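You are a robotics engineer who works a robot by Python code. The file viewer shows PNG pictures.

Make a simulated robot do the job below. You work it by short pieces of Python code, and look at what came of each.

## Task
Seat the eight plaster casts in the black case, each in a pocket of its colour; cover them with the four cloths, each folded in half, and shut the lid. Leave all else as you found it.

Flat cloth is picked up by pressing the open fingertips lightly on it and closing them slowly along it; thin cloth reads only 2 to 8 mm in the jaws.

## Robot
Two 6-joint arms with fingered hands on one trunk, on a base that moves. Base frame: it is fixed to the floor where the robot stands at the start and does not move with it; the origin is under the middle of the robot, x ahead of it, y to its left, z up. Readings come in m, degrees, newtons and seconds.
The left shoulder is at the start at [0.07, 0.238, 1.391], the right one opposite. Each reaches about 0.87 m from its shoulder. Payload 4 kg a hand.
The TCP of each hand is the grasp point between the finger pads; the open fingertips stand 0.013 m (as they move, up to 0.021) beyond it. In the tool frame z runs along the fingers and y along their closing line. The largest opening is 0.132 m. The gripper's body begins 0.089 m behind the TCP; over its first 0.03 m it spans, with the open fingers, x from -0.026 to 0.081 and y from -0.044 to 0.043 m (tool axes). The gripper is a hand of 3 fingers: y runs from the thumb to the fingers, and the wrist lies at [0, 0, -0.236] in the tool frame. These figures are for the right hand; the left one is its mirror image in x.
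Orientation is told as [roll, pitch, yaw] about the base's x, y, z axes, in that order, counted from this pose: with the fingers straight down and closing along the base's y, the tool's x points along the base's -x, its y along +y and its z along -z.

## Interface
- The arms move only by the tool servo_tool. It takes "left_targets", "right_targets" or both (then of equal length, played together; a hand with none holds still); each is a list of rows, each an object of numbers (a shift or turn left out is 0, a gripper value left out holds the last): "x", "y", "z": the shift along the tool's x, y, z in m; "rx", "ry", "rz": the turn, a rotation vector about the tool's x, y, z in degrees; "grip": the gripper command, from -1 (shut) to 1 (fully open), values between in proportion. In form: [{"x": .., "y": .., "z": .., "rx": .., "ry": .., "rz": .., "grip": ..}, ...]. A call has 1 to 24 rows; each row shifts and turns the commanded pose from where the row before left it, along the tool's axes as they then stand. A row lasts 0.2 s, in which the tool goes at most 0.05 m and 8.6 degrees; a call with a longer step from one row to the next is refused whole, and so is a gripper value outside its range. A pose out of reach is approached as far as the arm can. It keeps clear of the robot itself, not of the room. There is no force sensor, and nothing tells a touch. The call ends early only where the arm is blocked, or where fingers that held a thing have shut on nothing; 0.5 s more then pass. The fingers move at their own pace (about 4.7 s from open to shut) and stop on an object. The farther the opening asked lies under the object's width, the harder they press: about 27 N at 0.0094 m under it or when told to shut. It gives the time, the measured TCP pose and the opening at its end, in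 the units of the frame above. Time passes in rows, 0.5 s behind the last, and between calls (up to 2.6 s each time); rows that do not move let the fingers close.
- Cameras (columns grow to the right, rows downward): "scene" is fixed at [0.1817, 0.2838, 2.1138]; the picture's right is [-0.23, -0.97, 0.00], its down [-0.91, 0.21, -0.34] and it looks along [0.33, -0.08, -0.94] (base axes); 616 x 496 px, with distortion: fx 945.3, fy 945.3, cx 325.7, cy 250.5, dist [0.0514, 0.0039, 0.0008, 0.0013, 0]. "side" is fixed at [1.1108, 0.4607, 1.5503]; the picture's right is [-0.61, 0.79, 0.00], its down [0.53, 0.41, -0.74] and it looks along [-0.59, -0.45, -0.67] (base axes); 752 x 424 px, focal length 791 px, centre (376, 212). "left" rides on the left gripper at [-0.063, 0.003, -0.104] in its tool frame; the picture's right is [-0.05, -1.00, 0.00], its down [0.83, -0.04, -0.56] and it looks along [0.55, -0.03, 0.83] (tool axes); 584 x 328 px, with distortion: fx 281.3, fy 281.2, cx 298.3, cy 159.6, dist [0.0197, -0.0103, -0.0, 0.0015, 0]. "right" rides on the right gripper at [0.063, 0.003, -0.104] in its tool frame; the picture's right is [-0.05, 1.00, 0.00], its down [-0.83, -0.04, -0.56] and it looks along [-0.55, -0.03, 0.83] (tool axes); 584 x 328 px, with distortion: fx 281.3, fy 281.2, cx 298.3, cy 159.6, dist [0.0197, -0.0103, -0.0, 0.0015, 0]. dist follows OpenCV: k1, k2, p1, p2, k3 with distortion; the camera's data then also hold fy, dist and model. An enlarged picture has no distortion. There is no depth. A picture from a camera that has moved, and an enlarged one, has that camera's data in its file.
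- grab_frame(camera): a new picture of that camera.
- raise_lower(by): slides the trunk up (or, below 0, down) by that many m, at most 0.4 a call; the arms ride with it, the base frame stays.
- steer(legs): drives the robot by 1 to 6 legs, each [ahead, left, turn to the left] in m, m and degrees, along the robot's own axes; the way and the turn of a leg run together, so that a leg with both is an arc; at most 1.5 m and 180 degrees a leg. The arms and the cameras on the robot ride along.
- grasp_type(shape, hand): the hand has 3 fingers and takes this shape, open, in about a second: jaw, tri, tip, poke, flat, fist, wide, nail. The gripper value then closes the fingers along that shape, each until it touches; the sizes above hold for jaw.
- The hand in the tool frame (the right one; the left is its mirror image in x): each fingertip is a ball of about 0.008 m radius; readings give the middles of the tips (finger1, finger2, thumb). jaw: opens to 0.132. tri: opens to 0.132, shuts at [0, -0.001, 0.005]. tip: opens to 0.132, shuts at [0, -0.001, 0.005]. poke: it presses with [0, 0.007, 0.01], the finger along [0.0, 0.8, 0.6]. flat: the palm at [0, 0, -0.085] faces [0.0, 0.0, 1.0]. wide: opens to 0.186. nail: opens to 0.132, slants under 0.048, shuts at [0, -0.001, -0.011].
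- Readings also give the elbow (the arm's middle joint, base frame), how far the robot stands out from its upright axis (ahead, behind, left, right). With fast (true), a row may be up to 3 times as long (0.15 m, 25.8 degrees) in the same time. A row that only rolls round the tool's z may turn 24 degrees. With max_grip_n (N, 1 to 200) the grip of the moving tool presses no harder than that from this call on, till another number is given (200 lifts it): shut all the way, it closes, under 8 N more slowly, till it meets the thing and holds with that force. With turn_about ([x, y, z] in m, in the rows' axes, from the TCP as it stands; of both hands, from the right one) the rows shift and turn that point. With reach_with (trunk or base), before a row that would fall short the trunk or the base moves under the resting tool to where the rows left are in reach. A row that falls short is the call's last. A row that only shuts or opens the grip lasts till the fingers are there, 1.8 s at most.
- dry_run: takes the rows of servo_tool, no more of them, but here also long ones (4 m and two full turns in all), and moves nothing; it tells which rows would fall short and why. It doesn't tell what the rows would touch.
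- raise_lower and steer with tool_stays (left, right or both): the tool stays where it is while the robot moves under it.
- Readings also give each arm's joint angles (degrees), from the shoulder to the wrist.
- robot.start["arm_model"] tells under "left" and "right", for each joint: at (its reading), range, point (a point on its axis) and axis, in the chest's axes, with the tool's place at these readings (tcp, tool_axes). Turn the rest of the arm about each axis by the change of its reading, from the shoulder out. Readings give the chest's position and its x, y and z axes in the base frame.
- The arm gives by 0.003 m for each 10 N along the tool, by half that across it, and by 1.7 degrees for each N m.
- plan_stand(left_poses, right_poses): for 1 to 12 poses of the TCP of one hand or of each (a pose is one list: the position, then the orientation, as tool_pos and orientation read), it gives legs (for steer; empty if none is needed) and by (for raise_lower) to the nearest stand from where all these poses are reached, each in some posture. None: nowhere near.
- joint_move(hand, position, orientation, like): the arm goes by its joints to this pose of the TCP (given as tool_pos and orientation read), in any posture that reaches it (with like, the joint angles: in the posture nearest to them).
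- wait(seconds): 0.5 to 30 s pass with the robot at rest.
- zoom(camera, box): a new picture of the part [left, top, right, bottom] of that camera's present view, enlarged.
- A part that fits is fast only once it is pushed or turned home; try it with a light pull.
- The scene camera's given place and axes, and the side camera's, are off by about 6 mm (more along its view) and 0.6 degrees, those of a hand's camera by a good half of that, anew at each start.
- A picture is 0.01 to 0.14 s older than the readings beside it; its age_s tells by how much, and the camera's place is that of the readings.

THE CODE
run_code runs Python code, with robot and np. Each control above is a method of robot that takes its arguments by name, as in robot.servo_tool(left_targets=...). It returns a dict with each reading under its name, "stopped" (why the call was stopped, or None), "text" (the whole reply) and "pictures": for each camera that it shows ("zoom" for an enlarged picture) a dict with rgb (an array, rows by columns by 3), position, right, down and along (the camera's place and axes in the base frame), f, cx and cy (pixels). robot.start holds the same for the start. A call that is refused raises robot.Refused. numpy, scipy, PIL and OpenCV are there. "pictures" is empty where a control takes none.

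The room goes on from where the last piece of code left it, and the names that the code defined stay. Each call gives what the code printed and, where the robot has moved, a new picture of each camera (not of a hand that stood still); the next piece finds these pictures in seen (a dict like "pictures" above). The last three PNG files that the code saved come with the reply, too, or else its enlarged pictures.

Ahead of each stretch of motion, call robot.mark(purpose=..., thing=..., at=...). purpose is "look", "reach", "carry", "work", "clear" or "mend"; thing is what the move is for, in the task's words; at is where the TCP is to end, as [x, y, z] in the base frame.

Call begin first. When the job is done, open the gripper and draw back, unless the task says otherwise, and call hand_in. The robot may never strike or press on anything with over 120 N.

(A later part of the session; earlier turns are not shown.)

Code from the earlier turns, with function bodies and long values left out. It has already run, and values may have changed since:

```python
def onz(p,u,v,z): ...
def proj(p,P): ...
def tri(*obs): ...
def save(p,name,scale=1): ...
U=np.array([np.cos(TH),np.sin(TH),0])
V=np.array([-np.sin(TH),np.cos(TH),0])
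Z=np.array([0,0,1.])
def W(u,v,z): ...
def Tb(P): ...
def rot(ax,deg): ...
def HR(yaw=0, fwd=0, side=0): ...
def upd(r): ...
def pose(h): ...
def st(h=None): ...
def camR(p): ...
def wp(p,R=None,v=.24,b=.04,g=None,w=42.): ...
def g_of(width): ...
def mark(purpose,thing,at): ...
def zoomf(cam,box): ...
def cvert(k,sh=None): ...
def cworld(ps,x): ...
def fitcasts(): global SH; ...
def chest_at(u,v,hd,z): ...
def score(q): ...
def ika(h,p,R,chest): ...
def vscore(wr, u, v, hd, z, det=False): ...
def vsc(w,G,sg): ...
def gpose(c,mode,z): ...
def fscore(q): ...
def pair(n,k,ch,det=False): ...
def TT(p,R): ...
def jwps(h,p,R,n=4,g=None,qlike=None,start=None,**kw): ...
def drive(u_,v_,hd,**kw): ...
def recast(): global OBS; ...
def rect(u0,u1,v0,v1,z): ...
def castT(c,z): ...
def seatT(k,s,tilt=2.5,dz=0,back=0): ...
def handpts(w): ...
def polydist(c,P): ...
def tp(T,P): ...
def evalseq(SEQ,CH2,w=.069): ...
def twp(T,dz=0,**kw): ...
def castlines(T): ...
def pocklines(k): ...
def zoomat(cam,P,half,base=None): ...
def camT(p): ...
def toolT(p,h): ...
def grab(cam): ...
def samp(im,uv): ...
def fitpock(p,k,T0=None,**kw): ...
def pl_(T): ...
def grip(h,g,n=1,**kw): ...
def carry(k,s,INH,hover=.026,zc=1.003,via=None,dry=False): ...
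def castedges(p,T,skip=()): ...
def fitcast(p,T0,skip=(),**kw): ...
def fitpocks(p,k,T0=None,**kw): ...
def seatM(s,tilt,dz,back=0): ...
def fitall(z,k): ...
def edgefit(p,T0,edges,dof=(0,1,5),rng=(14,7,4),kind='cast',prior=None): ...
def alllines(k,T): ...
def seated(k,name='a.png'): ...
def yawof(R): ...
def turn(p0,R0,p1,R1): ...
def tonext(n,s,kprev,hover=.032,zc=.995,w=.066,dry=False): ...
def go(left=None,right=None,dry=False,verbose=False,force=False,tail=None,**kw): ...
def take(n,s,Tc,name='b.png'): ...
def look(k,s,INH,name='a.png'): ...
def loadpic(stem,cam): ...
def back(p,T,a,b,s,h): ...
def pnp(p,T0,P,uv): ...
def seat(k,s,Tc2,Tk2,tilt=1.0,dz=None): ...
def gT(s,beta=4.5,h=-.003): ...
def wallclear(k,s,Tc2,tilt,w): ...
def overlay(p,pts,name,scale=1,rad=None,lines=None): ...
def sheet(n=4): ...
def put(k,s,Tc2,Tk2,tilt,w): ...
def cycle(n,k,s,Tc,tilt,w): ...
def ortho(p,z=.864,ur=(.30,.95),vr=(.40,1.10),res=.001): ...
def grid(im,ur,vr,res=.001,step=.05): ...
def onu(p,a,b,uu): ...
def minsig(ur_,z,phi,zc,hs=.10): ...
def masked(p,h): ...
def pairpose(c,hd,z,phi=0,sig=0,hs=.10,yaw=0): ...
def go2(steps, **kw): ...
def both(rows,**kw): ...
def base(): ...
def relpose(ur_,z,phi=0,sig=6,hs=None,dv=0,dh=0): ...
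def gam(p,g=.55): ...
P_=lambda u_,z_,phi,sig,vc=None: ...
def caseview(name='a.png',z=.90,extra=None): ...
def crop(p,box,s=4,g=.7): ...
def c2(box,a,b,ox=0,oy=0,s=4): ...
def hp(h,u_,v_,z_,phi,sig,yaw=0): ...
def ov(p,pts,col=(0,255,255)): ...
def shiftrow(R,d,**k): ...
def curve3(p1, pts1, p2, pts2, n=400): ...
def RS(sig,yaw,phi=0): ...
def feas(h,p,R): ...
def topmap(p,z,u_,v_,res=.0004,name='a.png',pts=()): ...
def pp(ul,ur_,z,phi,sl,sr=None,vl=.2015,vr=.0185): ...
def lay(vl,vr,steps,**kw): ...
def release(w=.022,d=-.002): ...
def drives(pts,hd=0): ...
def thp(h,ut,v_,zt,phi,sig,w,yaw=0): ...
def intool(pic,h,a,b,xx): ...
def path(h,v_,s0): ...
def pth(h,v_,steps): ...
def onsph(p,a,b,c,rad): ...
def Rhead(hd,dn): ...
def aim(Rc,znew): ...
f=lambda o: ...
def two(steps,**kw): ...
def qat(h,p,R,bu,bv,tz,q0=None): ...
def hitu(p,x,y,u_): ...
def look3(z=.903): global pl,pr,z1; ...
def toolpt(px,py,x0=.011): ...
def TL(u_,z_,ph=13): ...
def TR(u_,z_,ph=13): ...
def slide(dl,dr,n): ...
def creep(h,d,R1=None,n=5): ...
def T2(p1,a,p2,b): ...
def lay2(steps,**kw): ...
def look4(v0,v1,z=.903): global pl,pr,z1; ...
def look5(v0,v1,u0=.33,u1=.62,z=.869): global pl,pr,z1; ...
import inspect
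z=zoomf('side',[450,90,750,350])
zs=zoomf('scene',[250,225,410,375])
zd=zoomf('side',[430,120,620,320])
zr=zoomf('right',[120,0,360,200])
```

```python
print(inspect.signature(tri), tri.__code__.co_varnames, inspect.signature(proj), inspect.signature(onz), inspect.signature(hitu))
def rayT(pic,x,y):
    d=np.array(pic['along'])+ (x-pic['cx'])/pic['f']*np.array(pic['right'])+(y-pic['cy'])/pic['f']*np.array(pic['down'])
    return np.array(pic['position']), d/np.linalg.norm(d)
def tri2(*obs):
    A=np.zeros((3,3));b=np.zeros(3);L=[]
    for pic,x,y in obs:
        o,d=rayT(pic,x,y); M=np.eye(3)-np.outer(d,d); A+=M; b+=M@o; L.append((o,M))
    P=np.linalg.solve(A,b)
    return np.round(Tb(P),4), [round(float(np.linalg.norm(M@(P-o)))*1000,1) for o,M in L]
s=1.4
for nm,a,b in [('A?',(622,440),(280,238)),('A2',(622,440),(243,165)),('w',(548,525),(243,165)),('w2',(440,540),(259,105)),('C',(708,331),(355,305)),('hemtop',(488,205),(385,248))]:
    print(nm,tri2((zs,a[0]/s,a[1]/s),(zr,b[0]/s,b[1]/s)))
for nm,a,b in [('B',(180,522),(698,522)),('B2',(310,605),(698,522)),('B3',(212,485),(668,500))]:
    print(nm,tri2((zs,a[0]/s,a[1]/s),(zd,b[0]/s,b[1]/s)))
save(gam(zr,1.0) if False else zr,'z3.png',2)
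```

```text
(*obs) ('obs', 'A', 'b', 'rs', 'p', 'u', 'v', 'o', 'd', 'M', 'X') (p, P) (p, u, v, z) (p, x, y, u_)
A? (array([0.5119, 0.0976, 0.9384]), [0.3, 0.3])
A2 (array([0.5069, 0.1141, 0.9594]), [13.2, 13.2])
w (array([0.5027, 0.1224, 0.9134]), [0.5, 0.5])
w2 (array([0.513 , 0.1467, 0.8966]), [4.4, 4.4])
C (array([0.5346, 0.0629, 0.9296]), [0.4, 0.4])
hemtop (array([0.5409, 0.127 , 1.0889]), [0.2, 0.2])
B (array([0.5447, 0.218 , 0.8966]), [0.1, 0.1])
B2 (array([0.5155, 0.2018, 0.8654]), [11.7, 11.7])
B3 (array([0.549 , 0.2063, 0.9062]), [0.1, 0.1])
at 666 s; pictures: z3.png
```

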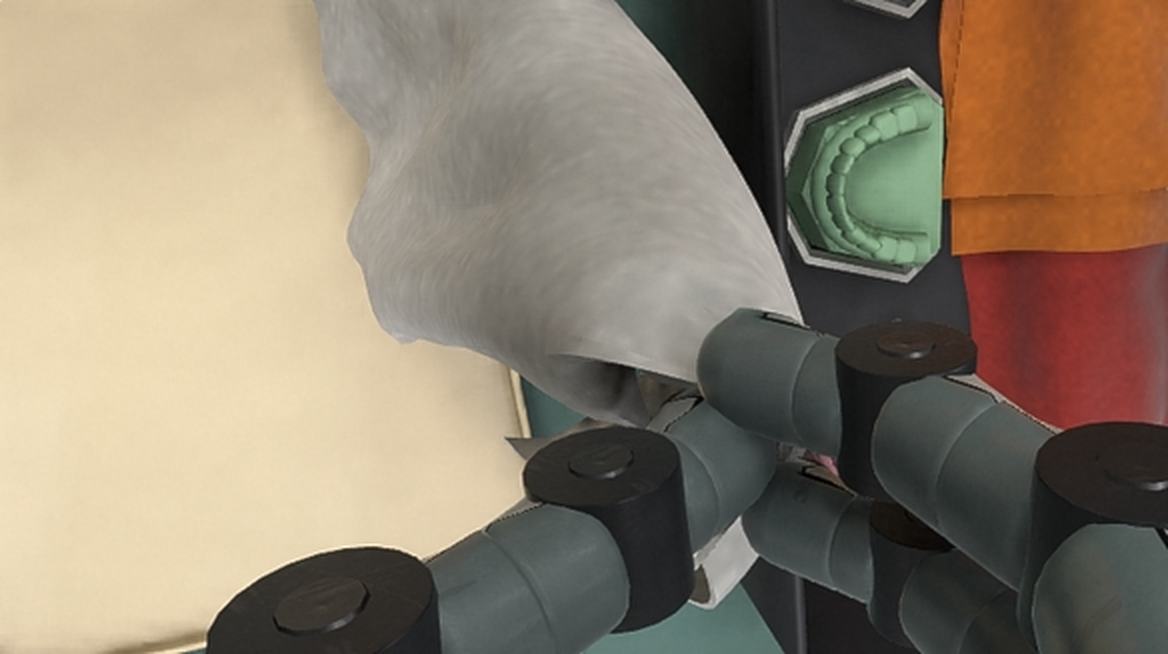

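```python
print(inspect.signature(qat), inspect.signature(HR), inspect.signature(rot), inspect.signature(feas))
print([ (j['range']) for j in robot.start['arm_model']['right']['joints']] if 'joints' in robot.start['arm_model']['right'] else robot.start['arm_model']['right'])
p0,R0=hp('right',0.47,0.14,1.17,0,0)
for tr in [1.33,1.41,1.47]:
  for yaw in [-60,-90,-110,-130]:
    for tilt in [0,15]:
        R=rot(V,-tilt)@rot(Z,yaw)@R0
        try: print(tr,yaw,tilt,qat('right',p0,R,-0.168,0.195,tr), np.round([R[:,2]@U,R[:,2]@V],2))
        except Exception as e: print(tr,yaw,tilt,e)
```

```text
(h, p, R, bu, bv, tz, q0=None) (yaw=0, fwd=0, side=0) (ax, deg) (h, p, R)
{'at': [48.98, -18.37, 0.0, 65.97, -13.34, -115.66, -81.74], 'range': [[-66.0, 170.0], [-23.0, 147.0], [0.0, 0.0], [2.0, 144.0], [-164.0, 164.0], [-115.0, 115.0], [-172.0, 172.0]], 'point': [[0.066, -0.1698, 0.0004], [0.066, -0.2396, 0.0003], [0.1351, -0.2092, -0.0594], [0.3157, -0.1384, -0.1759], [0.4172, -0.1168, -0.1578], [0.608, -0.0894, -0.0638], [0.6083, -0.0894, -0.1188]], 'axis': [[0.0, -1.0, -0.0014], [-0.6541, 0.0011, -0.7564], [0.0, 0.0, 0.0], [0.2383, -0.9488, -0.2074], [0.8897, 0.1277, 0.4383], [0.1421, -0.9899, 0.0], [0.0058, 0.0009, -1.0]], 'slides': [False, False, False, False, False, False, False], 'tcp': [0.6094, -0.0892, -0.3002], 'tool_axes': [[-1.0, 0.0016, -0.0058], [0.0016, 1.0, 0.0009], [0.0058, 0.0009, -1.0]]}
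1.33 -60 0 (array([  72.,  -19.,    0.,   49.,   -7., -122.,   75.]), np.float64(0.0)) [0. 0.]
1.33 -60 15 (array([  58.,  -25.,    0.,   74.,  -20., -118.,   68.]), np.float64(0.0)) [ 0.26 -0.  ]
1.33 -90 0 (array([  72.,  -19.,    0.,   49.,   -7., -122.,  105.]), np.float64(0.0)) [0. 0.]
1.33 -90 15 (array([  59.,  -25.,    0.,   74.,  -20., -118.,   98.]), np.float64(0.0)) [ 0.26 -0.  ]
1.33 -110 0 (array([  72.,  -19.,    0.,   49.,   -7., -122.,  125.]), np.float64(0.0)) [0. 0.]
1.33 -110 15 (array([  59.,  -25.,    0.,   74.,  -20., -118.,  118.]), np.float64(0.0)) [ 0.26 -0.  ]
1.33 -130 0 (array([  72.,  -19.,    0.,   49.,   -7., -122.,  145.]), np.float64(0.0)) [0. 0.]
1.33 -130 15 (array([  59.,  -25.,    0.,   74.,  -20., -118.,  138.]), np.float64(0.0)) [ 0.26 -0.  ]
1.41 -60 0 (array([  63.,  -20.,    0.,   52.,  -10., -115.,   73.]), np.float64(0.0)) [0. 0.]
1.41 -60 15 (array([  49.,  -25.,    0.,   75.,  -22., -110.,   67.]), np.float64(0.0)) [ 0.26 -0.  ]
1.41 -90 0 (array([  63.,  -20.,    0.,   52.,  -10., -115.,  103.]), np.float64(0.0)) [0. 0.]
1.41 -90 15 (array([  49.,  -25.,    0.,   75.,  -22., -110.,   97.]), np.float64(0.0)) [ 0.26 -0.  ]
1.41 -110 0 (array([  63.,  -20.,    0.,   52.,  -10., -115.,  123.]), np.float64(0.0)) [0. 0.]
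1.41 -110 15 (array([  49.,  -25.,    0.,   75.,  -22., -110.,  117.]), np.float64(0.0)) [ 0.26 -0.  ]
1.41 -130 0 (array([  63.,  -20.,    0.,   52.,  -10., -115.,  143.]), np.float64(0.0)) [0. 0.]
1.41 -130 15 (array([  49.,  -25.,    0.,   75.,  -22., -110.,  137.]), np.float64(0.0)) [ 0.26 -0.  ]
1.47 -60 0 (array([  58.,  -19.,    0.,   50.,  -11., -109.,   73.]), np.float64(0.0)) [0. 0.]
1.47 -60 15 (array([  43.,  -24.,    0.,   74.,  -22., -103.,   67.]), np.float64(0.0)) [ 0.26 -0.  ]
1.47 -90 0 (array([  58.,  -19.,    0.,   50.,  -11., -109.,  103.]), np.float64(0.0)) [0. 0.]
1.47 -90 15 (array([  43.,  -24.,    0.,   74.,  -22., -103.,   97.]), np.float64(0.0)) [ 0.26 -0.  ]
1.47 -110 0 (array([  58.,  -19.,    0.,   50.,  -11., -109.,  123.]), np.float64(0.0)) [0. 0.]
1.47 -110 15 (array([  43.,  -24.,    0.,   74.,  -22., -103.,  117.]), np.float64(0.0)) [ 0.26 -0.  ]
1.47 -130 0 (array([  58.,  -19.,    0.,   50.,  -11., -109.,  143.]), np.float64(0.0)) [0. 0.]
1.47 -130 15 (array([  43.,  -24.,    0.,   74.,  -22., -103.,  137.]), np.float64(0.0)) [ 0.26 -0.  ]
at 666 s; pictures: none, as the robot has not moved
```

```python
def sideR(az,el=0,roll=0):
    # left hand pointing at azimuth az (table frame), el deg below horizontal, camera up
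    z=np.cos(np.radians(az))*U+np.sin(np.radians(az))*V
    x=-Z.astype(float); y=np.cross(z,x)
    R=np.stack([x,y,z],1)
    R=rot(y,el)@R
    return rot(R[:,2],roll)@R
print(np.round(sideR(0,20)[:,2]@np.stack([U,V,Z],1),2))
for tr in [1.33,1.41,1.47]:
    for az in [0,-30,-50]:
        for el in [0,20]:
            print('L',tr,az,el,qat('left',W(0.51,0.166,1.03),sideR(az,el),-0.168,0.195,tr)[0])
    for vv in [0.08,0.11]:
      for sg in [10,20]:
        R=rot(U,sg)@rot(Z,-120)@R0
        print('R',tr,vv,sg,qat('right',W(0.49,vv,1.17),R,-0.168,0.195,tr)[0],np.round(R[:,2]@V,2))
```

```text
[ 0.94 -0.   -0.34]
L 1.33 0 0 [  9. -37.   0.  72.  28.  12.  26.]
L 1.33 0 20 [ 11. -43.   0.  82. -54. -26. 103.]
L 1.33 -30 0 [ 12. -22.   0.  80.  64. -26.   5.]
L 1.33 -30 20 [ 15. -26.   0.  88.  15. -45.  47.]
L 1.33 -50 0 [ 22. -11.   0.  70.  78. -46.   3.]
L 1.33 -50 20 [ 24. -14.   0.  80.  42. -58.  33.]
R 1.33 0.08 10 [  72.   -9.    0.   51.    8. -121.  133.] 0.17
R 1.33 0.08 20 [  69.   -4.    0.   54.   21. -120.  135.] 0.34
R 1.33 0.11 10 [  73.  -12.    0.   48.    7. -119.  135.] 0.17
R 1.33 0.11 20 [  70.   -8.    0.   52.   20. -118.  137.] 0.34
L 1.41 0 0 [ 15. -30.   0.  53.  17.  25.  45.]
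L 1.41 0 20 [ 13. -35.   0.  69. -71. -19. 129.]
L 1.41 -30 0 [ 15. -18.   0.  62. 100. -25. -30.]
L 1.41 -30 20 [ 15. -22.   0.  76.  27. -33.  39.]
L 1.41 -50 0 [ 25.  -9.   0.  50.  96. -46. -20.]
L 1.41 -50 20 [ 24. -12.   0.  67.  51. -49.  20.]
R 1.41 0.08 10 [  63.   -9.    0.   53.    6. -115.  131.] 0.17
R 1.41 0.08 20 [  61.   -4.    0.   55.   19. -113.  132.] 0.34
R 1.41 0.11 10 [  64.  -12.    0.   51.    5. -113.  133.] 0.17
R 1.41 0.11 20 [  61.   -8.    0.   54.   17. -112.  134.] 0.34
L 1.47 0 0 [ 29. -25.   0.  20.  17.  44.  55.]
L 1.47 0 20 [ 17. -30.   0.  54. -99. -18. 164.]
L 1.47 -30 0 [ 22. -15.   0.  41. 129. -31. -58.]
L 1.47 -30 20 [ 17. -19.   0.  63.  42. -24.  25.]
L 1.47 -50 0 [ 34.  -8.   0.  25. 113. -50. -43.]
L 1.47 -50 20 [ 26. -10.   0.  52.  63. -43.   5.]
R 1.47 0.08 10 [  58.   -9.    0.   51.    6. -108.  129.] 0.17
R 1.47 0.08 20 [  56.   -4.    0.   53.   18. -107.  129.] 0.34
R 1.47 0.11 10 [  59.  -12.    0.   49.    4. -106.  131.] 0.17
R 1.47 0.11 20 [  57.   -8.    0.   51.   16. -105.  131.] 0.34
at 666 s; pictures: none, as the robot has not moved
```

```python
mark('mend','white cloth',W(0.57,0.11,1.19))
r=robot.raise_lower(by=0.10); upd(r); print(r['stopped']); st()
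RR1=rot(U,20)@rot(Z,-145)@R0
pR,Rr=pose('right')
Rmid=rot(V,-8)@rot(U,14)@rot(Z,-50)@R0
RL1=sideR(-55,18)
pl=W(0.46,0.27,1.05)
LW=[wp(W(0.50,0.31,1.13),rot(V,-25)@rot(U,-38)@hp('left',0.5,0.3,1.1,0,0)[1],v=.15),wp(pl,RL1,v=.15,g=g_of(0.05))]
RW=[wp(W(0.50,0.125,1.185),Rmid,v=.1),wp(W(0.48,0.14,1.18),RR1,v=.1)]
go(left=LW,right=RW,dry=True)
```

```text
None
left T [0.5705 0.2831 1.1891] ori [19.1, -7.6, -85.5] w 0.0059 q [63.4, -12.5, 0.0, 49.3, -1.0, -93.0, 8.5]
right T [0.5698 0.1106 1.1896] ori [19.2, 7.6, -80.4] w 0.0 q [62.9, -12.5, 0.0, 50.3, -1.1, -93.4, 8.9]
t 668.1 base [-0.1913, 0.1721, 7.1] chest [-0.1891, 0.1742, 1.4301]
left 20 rows; ik err 0.0000 margin 11 q2min -12 q4min 50 |q6|min 59 step 7 shelf 0.109 end [ 16.   3.   0.  78.  69. -59.  16.]
right 20 rows; ik err 0.0000 margin 3 q2min -13 q4min 49 |q6|min 93 step 8 shelf 0.108 end [  59.  -11.    0.   56.   15. -112.  161.]
every row is in reach
left fingertips at the last pose, as now bent (base frame): [[0.427, 0.321, 1.061], [0.423, 0.328, 1.038], [0.416, 0.319, 1.051]]
right fingertips at the last pose, as now bent (base frame): [[0.467, 0.193, 1.174], [0.448, 0.207, 1.18], [0.464, 0.205, 1.18]]
at 668 s; pictures: scene, right, left, side
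```

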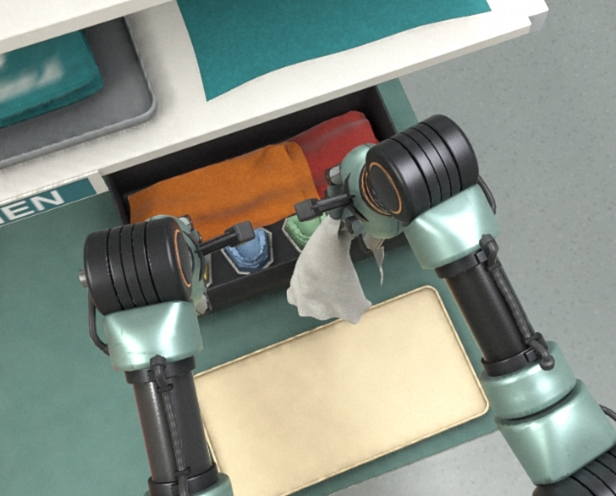

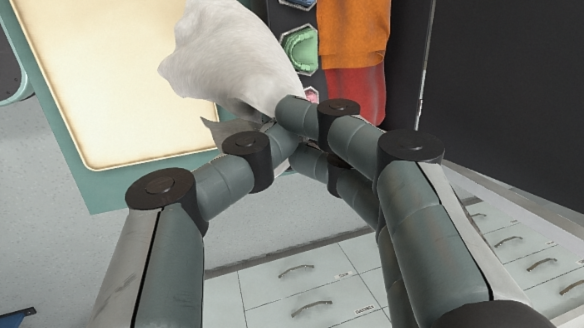

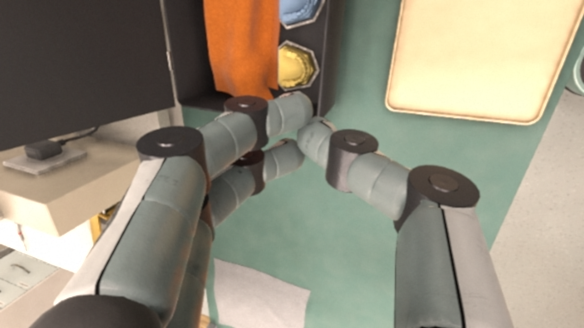

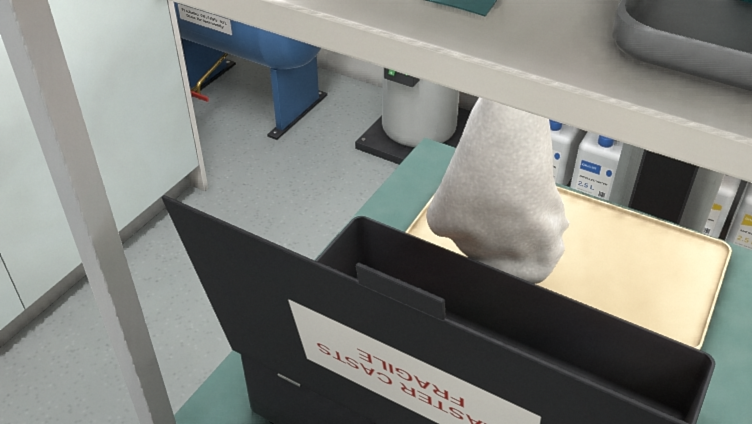

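```python
zs=zoomf('scene',[260,195,420,345]); save(zs,'z1.png',1.4)
zd=zoomf('side',[400,90,620,300]); save(zd,'z2.png',1.4)
zr=zoomf('right',[120,0,360,200]); save(zr,'z3.png',1.8)
```

```text
at 670 s; pictures: z1.png, z2.png, z3.png
```

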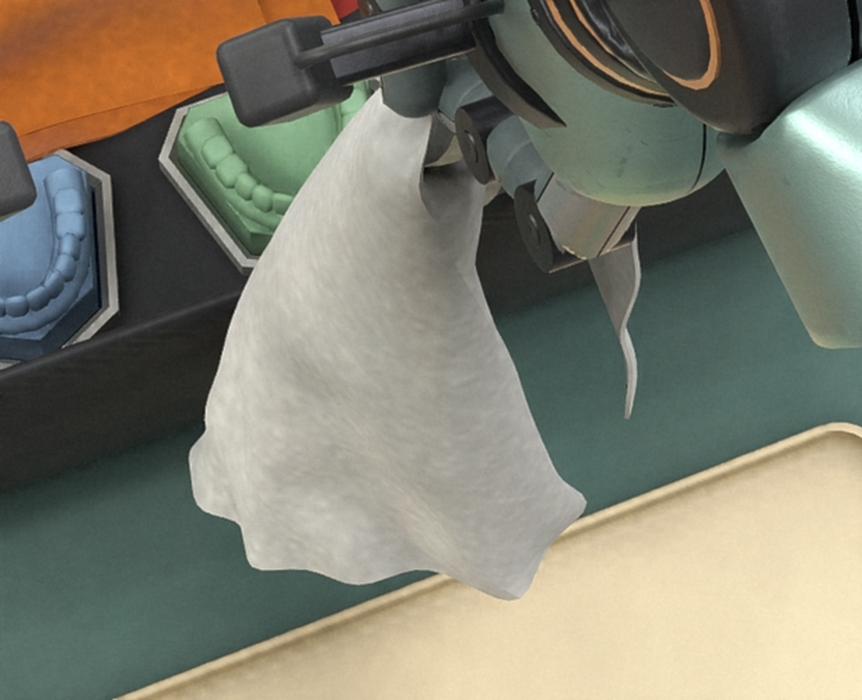

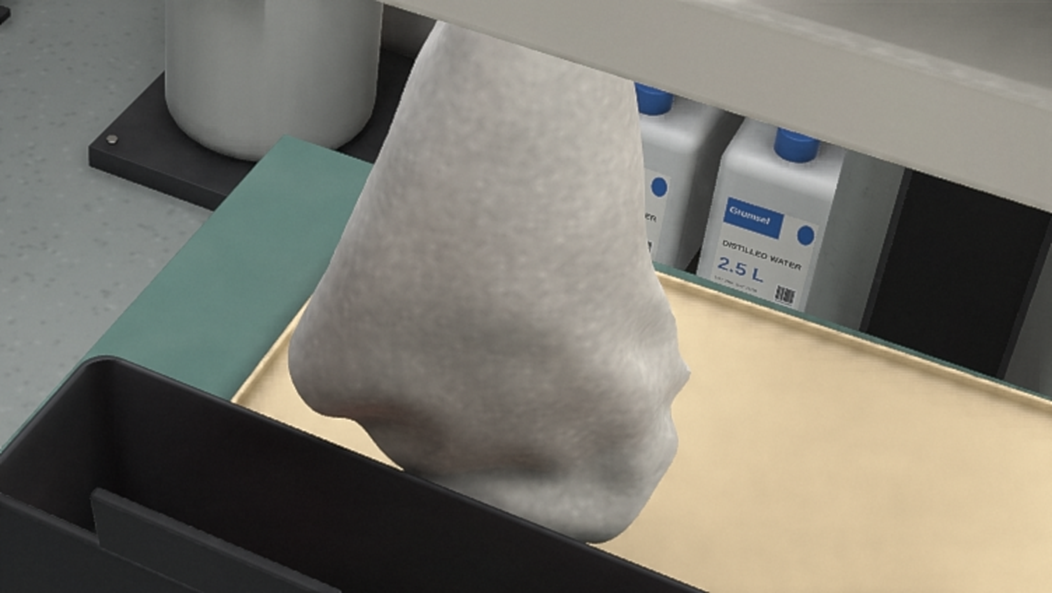

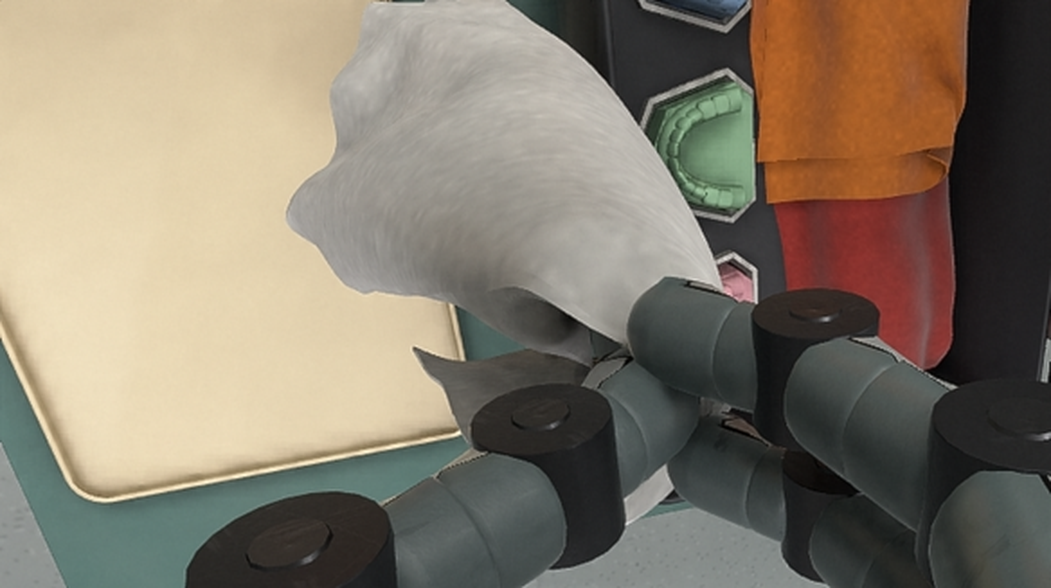

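```python
s=1.4;t=1.8
for nm,a,b in [('A',(586,502),(362,292)),('w',(517,600),(287,215)),('C',(628,418),(414,347)),('hemtop',(432,216),(492,289)),('w2',(360,584),(331,90)),('w3',(255,568),(372,3))]:
    print(nm,tri2((zs,a[0]/s,a[1]/s),(zr,b[0]/t,b[1]/t)))
print(tri2((zs,255/s,568/s),(zd,690/s,373/s)))
```

```text
A (array([0.5115, 0.0972, 1.0135]), [0.8, 0.8])
w (array([0.4948, 0.1224, 1.0074]), [1.0, 1.0])
C (array([0.5242, 0.0813, 1.03  ]), [0.7, 0.7])
hemtop (array([0.542 , 0.1292, 1.1781]), [0.5, 0.5])
w2 (array([0.5155, 0.1572, 0.9978]), [1.8, 1.8])
w3 (array([0.5326, 0.1808, 0.9851]), [1.6, 1.6])
(array([0.5341, 0.1823, 0.9824]), [0.2, 0.2])
at 670 s; pictures: none, as the robot has not moved
```

```python
mark('mend','white cloth',W(0.46,0.27,1.04))
LW=[wp(W(0.50,0.32,1.13),rot(V,-25)@rot(U,-38)@hp('left',0.5,0.3,1.1,0,0)[1],v=.15),wp(W(0.455,0.28,1.05),RL1,v=.15,g=g_of(0.04))]
go(left=LW,right=RW)
st()
zs=zoomf('scene',[220,230,420,420]); save(zs,'z1.png',1.4)
zd=zoomf('side',[480,90,750,300]); save(zd,'z2.png',1.4)
```

```text
left 20 rows; ik err 0.0000 margin 11 q2min -12 q4min 50 |q6|min 59 step 7 shelf 0.109 end [ 15.   4.   0.  80.  70. -59.  16.]
right 20 rows; ik err 0.0000 margin 3 q2min -13 q4min 49 |q6|min 93 step 8 shelf 0.108 end [  59.  -11.    0.   56.   15. -112.  161.]
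left at [0.4545 0.2797 1.0512] err mm [-0.5 -0.3  1.2] w 0.0414 t 674.7
right at [0.4798 0.1401 1.1808] err mm [-0.2  0.1  0.8] w 0.0 t 674.7
left T [0.4545 0.2797 1.0512] ori [-0.1, -71.9, -47.8] w 0.0414 q [14.2, 4.1, 0.0, 80.9, 69.6, -59.6, 17.3]
right T [0.4798 0.1401 1.1808] ori [-12.0, -16.3, 134.0] w 0.0 q [58.2, -11.0, 0.0, 58.1, 15.2, -112.4, 160.6]
t 674.7 base [-0.1912, 0.1721, 7.1] chest [-0.1905, 0.1745, 1.4301]
at 675 s; pictures: scene, right, left, side, z1.png, z2.png
```

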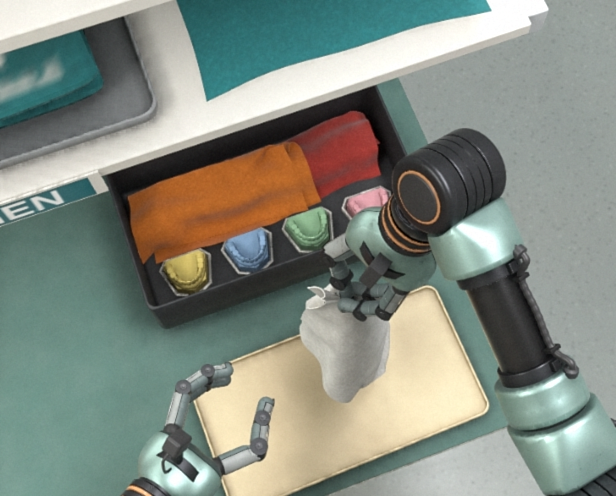

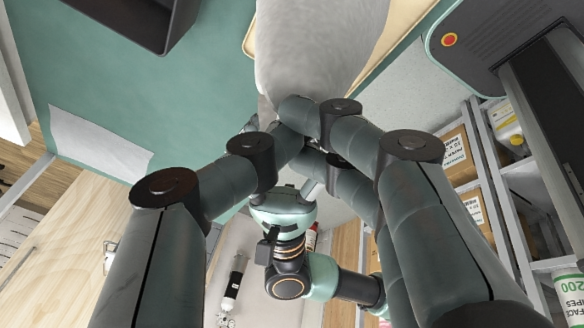

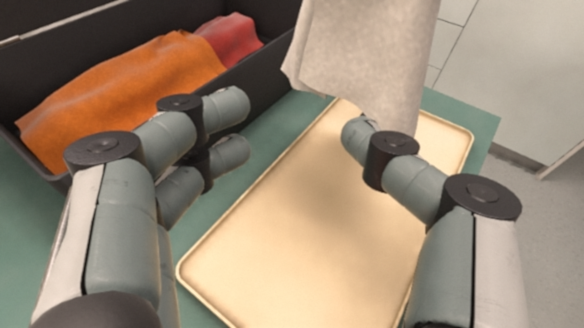

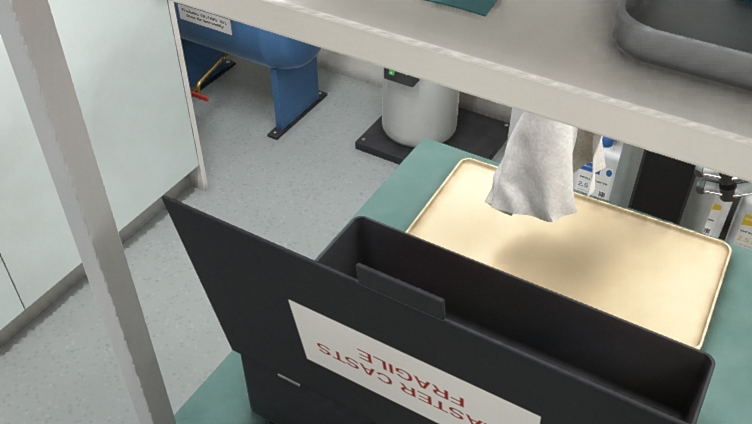

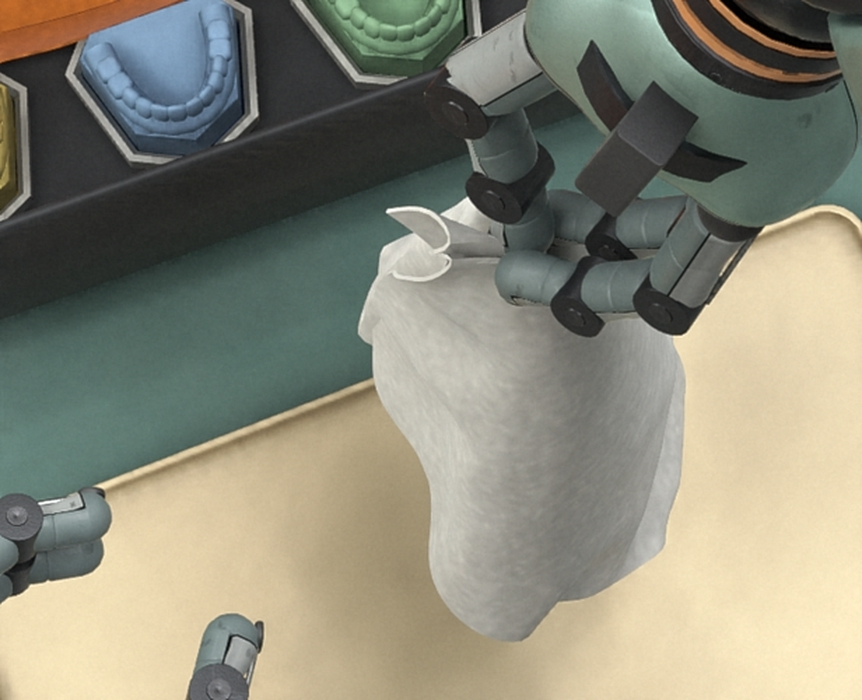

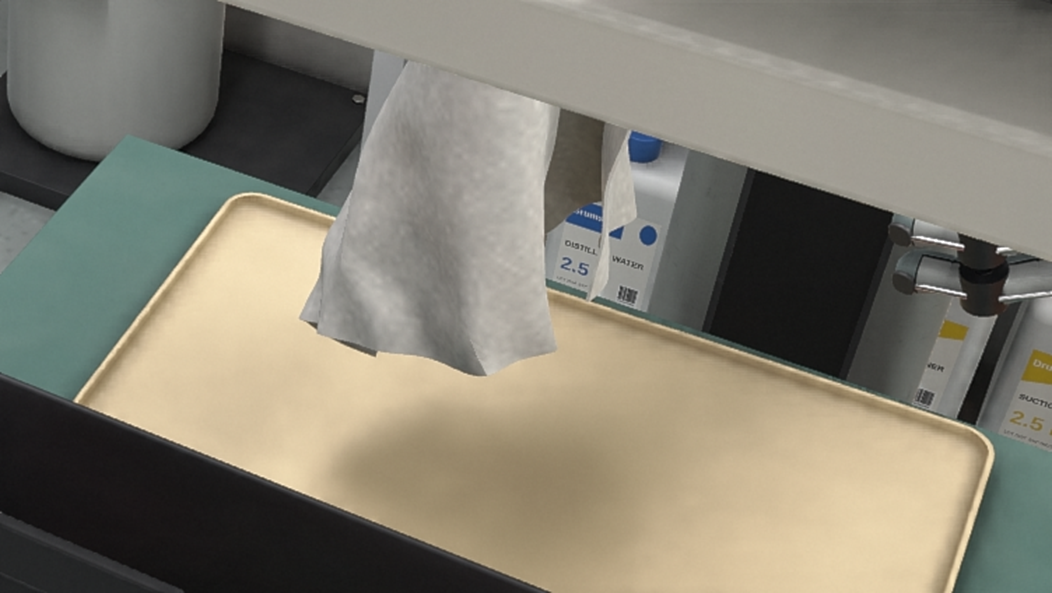

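```python
zl=zoomf('left',[250,0,470,160]); save(zl,'z1.png',1.8)
zd=zoomf('side',[480,100,630,230]); save(zd,'z2.png',1.4)
zr=zoomf('right',[200,0,420,160]); save(zr,'z3.png',1.8)
```

```text
at 678 s; pictures: z1.png, z2.png, z3.png
```

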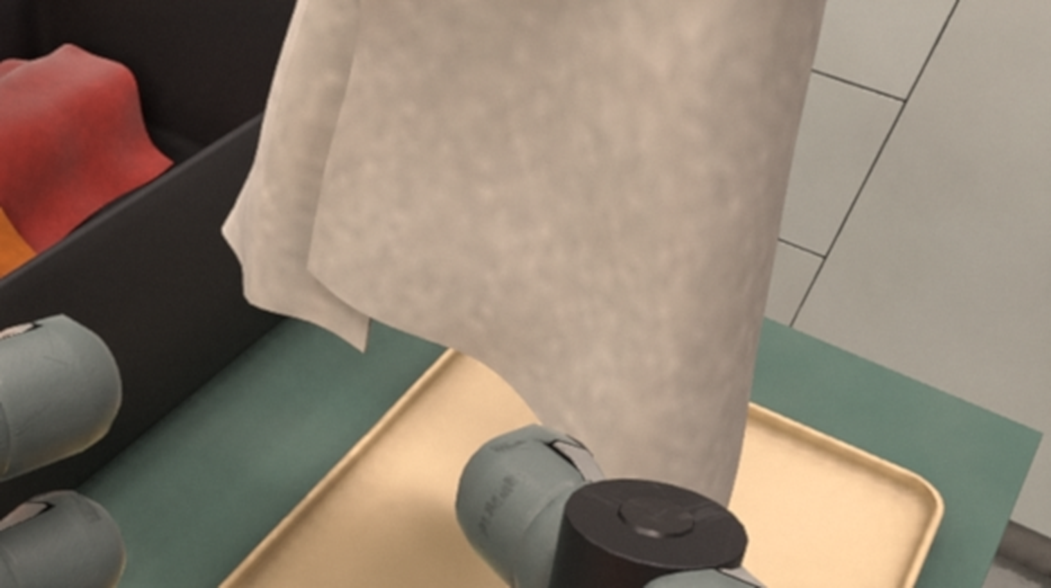

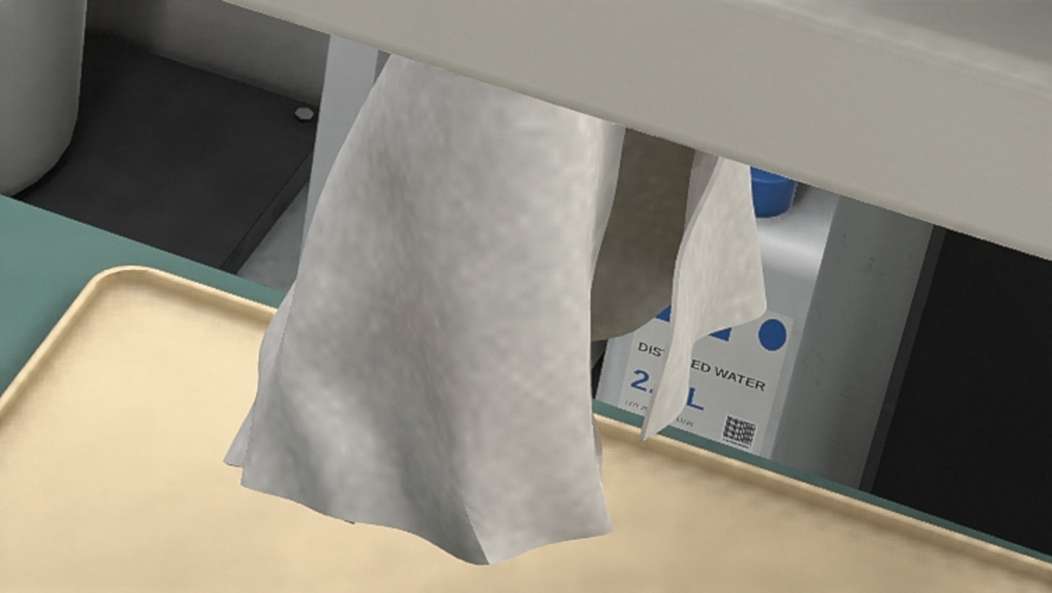

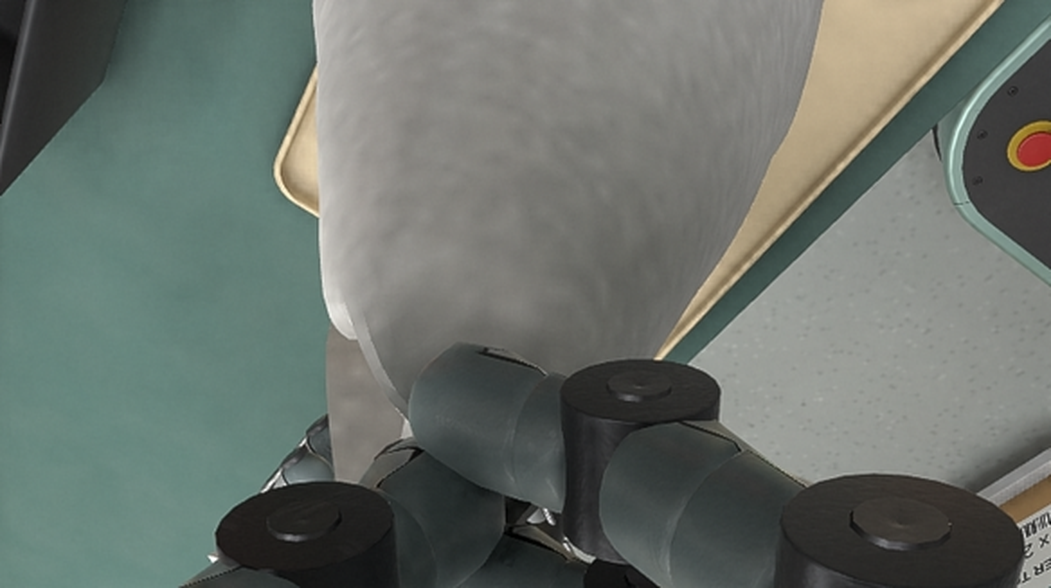

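```python
for a in [(611,531),(644,440),(766,310),(488,564)]:
    for b in [(222,230),(246,300),(363,351),(308,268)]:
        P,e=tri2((zd,a[0]/s,a[1]/s),(zl,b[0]/t,b[1]/t))
        if e[0]<6: print(a,b,P,e)
print(Tb(np.array(zl['position'])))
```

```text
(611, 531) (222, 230) [0.5432 0.1866 1.0034] [3.2, 3.2]
(611, 531) (246, 300) [0.533  0.1868 0.9916] [0.1, 0.1]
(644, 440) (222, 230) [0.5322 0.1919 1.0164] [3.9, 3.9]
(644, 440) (363, 351) [0.5008 0.1838 0.9921] [1.2, 1.2]
(644, 440) (308, 268) [0.5168 0.186  1.007 ] [0.3, 0.3]
(488, 564) (222, 230) [0.5563 0.1663 0.9903] [0.3, 0.3]
(488, 564) (246, 300) [0.5453 0.1662 0.977 ] [3.9, 3.9]
(488, 564) (363, 351) [0.5201 0.1552 0.9599] [3.2, 3.2]
(488, 564) (308, 268) [0.5386 0.1588 0.9786] [4.8, 4.8]
[0.4088 0.3493 1.1448]
at 678 s; pictures: none, as the robot has not moved
```

```python
def pj(pic,P):
    d=P-np.array(pic['position']); zz=d@np.array(pic['along'])
    return np.array([pic['cx']+pic['f']*(d@np.array(pic['right']))/zz, pic['cy']+pic['f']*(d@np.array(pic['down']))/zz])
o,d=rayT(zl,363/t,351/t)
for k in np.arange(0.23,0.31,0.01):
    P=o+k*d; T=Tb(P)
    print(round(k,2),np.round(T,4),'side',np.round(pj(zd,P)*s),'scene',np.round(pj(zs,P)*s),'dP',round(np.linalg.norm(T-[0.48,0.14,1.177]),3),'dA',round(np.linalg.norm(T-[0.533,0.187,0.9916]),3))
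for nm,T in [('C',(0.5168,0.186,1.007)),('A1',(0.533,0.187,0.9916)),('w',(0.5563,0.1663,0.9903))]:
    print(nm,np.round(pj(zs,W(*T))*s))
for b in [(470,358),(520,395),(420,335)]:
    print(b,tri2((zd,766/s,310/s),(zl,b[0]/t,b[1]/t)), tri2((zd,695/s,342/s),(zl,b[0]/t,b[1]/t)))
zs2=zoomf('scene',[280,270,370,360]); save(zs2,'z1.png',1.4)
zd2=zoomf('side',[550,125,630,225]); save(zd2,'z2.png',1.4)
```

```text
0.23 [0.4961 0.1936 0.9998] side [700. 422.] scene [371. 422.] dP 0.186 dA 0.038
0.24 [0.4999 0.1868 0.9935] side [661. 442.] scene [387. 409.] dP 0.19 dA 0.033
0.25 [0.5037 0.1801 0.9871] side [624. 462.] scene [403. 396.] dP 0.195 dA 0.03
0.26 [0.5075 0.1733 0.9808] side [586. 482.] scene [418. 384.] dP 0.201 dA 0.031
0.27 [0.5113 0.1665 0.9745] side [549. 502.] scene [433. 371.] dP 0.207 dA 0.034
0.28 [0.5151 0.1598 0.9682] side [512. 521.] scene [448. 359.] dP 0.213 dA 0.04
0.29 [0.5189 0.153  0.9619] side [476. 540.] scene [463. 347.] dP 0.219 dA 0.047
0.3 [0.5227 0.1462 0.9556] side [440. 559.] scene [478. 335.] dP 0.226 dA 0.055
C [370. 350.]
A1 [352. 320.]
w [386. 238.]
(470, 358) (array([0.4694, 0.198 , 1.0154]), [0.8, 0.8]) (array([0.4747, 0.1848, 1.004 ]), [0.8, 0.8])
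(520, 395) (array([0.4593, 0.1955, 1.0087]), [0.5, 0.5]) (array([0.4638, 0.1819, 0.9966]), [0.6, 0.6])
(420, 335) (array([0.478 , 0.2008, 1.0202]), [2.9, 2.9]) (array([0.484 , 0.188 , 1.0093]), [3.1, 3.1])
at 678 s; pictures: z1.png, z2.png
```

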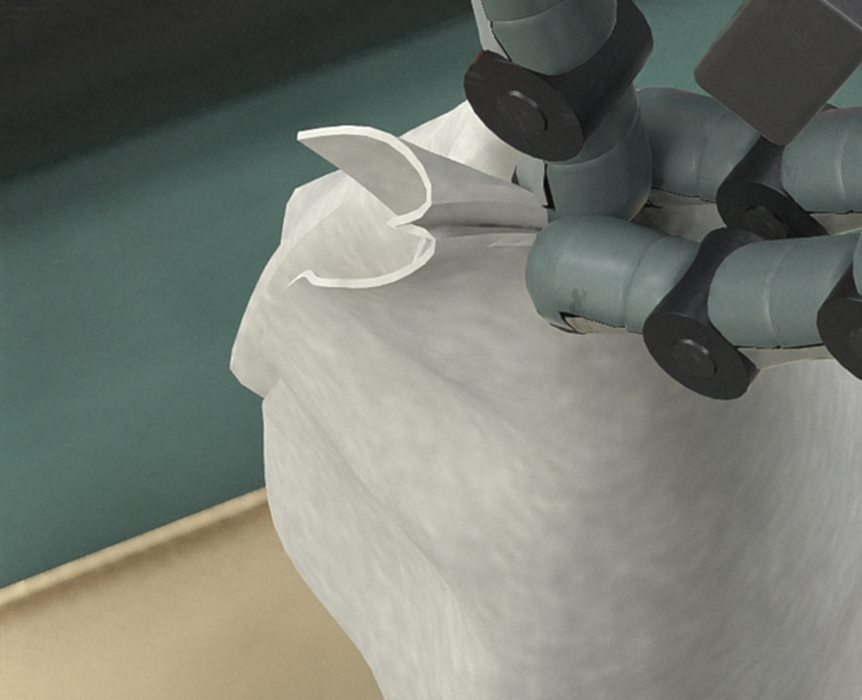

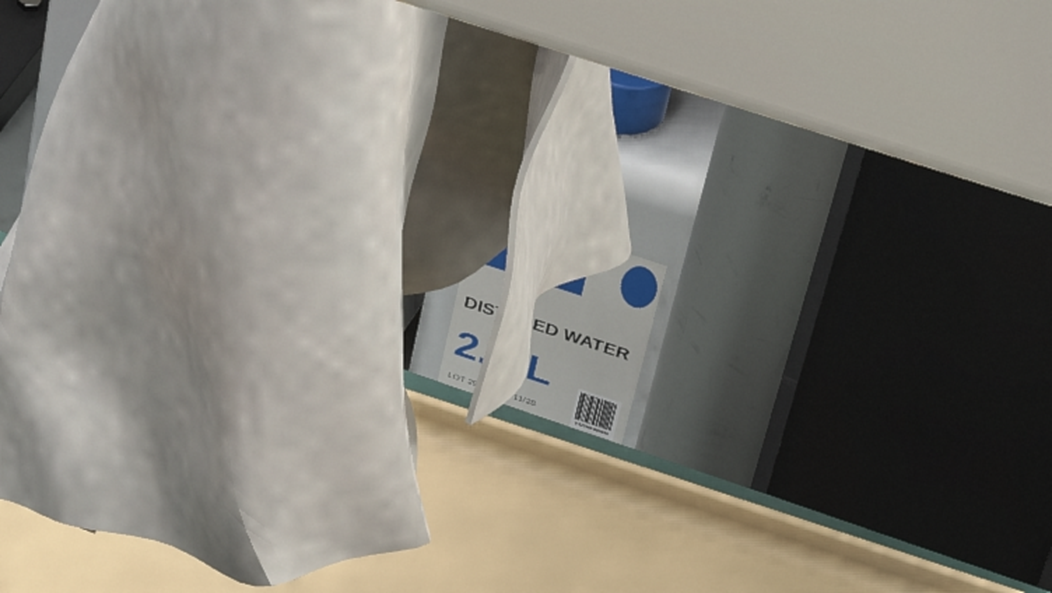

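```python
for el in [0,6,12]:
    for az in [-40,-45,-50]:
        print(el,az,[qat('left',W(0.541,0.174,z_),sideR(az,el),-0.168,0.195,1.43) for z_ in (0.955,1.013)])
# B lobe
pl_=grab('left'); save(pl_,'l.png',2)
ps_=grab('scene')
zs3=zoomf('scene',[270,280,420,420]); save(zs3,'z1.png',1.4)
zl3=zoomf('left',[300,60,480,220]); save(zl3,'z2.png',1.8)
```

```text
0 -40 [(array([ 33.,  -9.,   0.,  22., 131., -41., -59.]), np.float64(0.0425)), (array([ 34., -10.,   0.,  28., 119., -40., -46.]), np.float64(0.0))]
0 -45 [(array([ 37.,  -8.,   0.,  16., 126., -46., -57.]), np.float64(0.0505)), (array([ 42.,  -8.,   0.,  13., 121., -47., -50.]), np.float64(0.0009))]
0 -50 [(array([ 40.,  -6.,   0.,  12., 121., -50., -53.]), np.float64(0.0562)), (array([ 43.,  -7.,   0.,  13., 116., -51., -46.]), np.float64(0.0162))]
6 -40 [(array([ 36.,  -9.,   0.,  19., 123., -37., -53.]), np.float64(0.0248)), (array([ 29., -11.,   0.,  41.,  99., -33., -26.]), np.float64(0.0))]
6 -45 [(array([ 40.,  -8.,   0.,  13., 119., -42., -51.]), np.float64(0.0344)), (array([ 33.,  -9.,   0.,  35., 100., -39., -27.]), np.float64(0.0))]
6 -50 [(array([ 41.,  -7.,   0.,  12., 114., -45., -47.]), np.float64(0.0408)), (array([ 39.,  -7.,   0.,  24., 102., -45., -31.]), np.float64(0.0))]
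12 -40 [(array([ 38., -10.,   0.,  18., 112., -33., -43.]), np.float64(0.002)), (array([ 27., -12.,   0.,  49.,  78., -31.,  -6.]), np.float64(0.0))]
12 -45 [(array([ 42.,  -9.,   0.,  13., 110., -38., -43.]), np.float64(0.0188)), (array([ 30., -10.,   0.,  44.,  81., -37.,  -9.]), np.float64(0.0))]
12 -50 [(array([ 43.,  -7.,   0.,  12., 105., -41., -39.]), np.float64(0.0268)), (array([ 35.,  -8.,   0.,  37.,  85., -42., -13.]), np.float64(0.0))]
at 678 s; pictures: l.png, z1.png, z2.png
```

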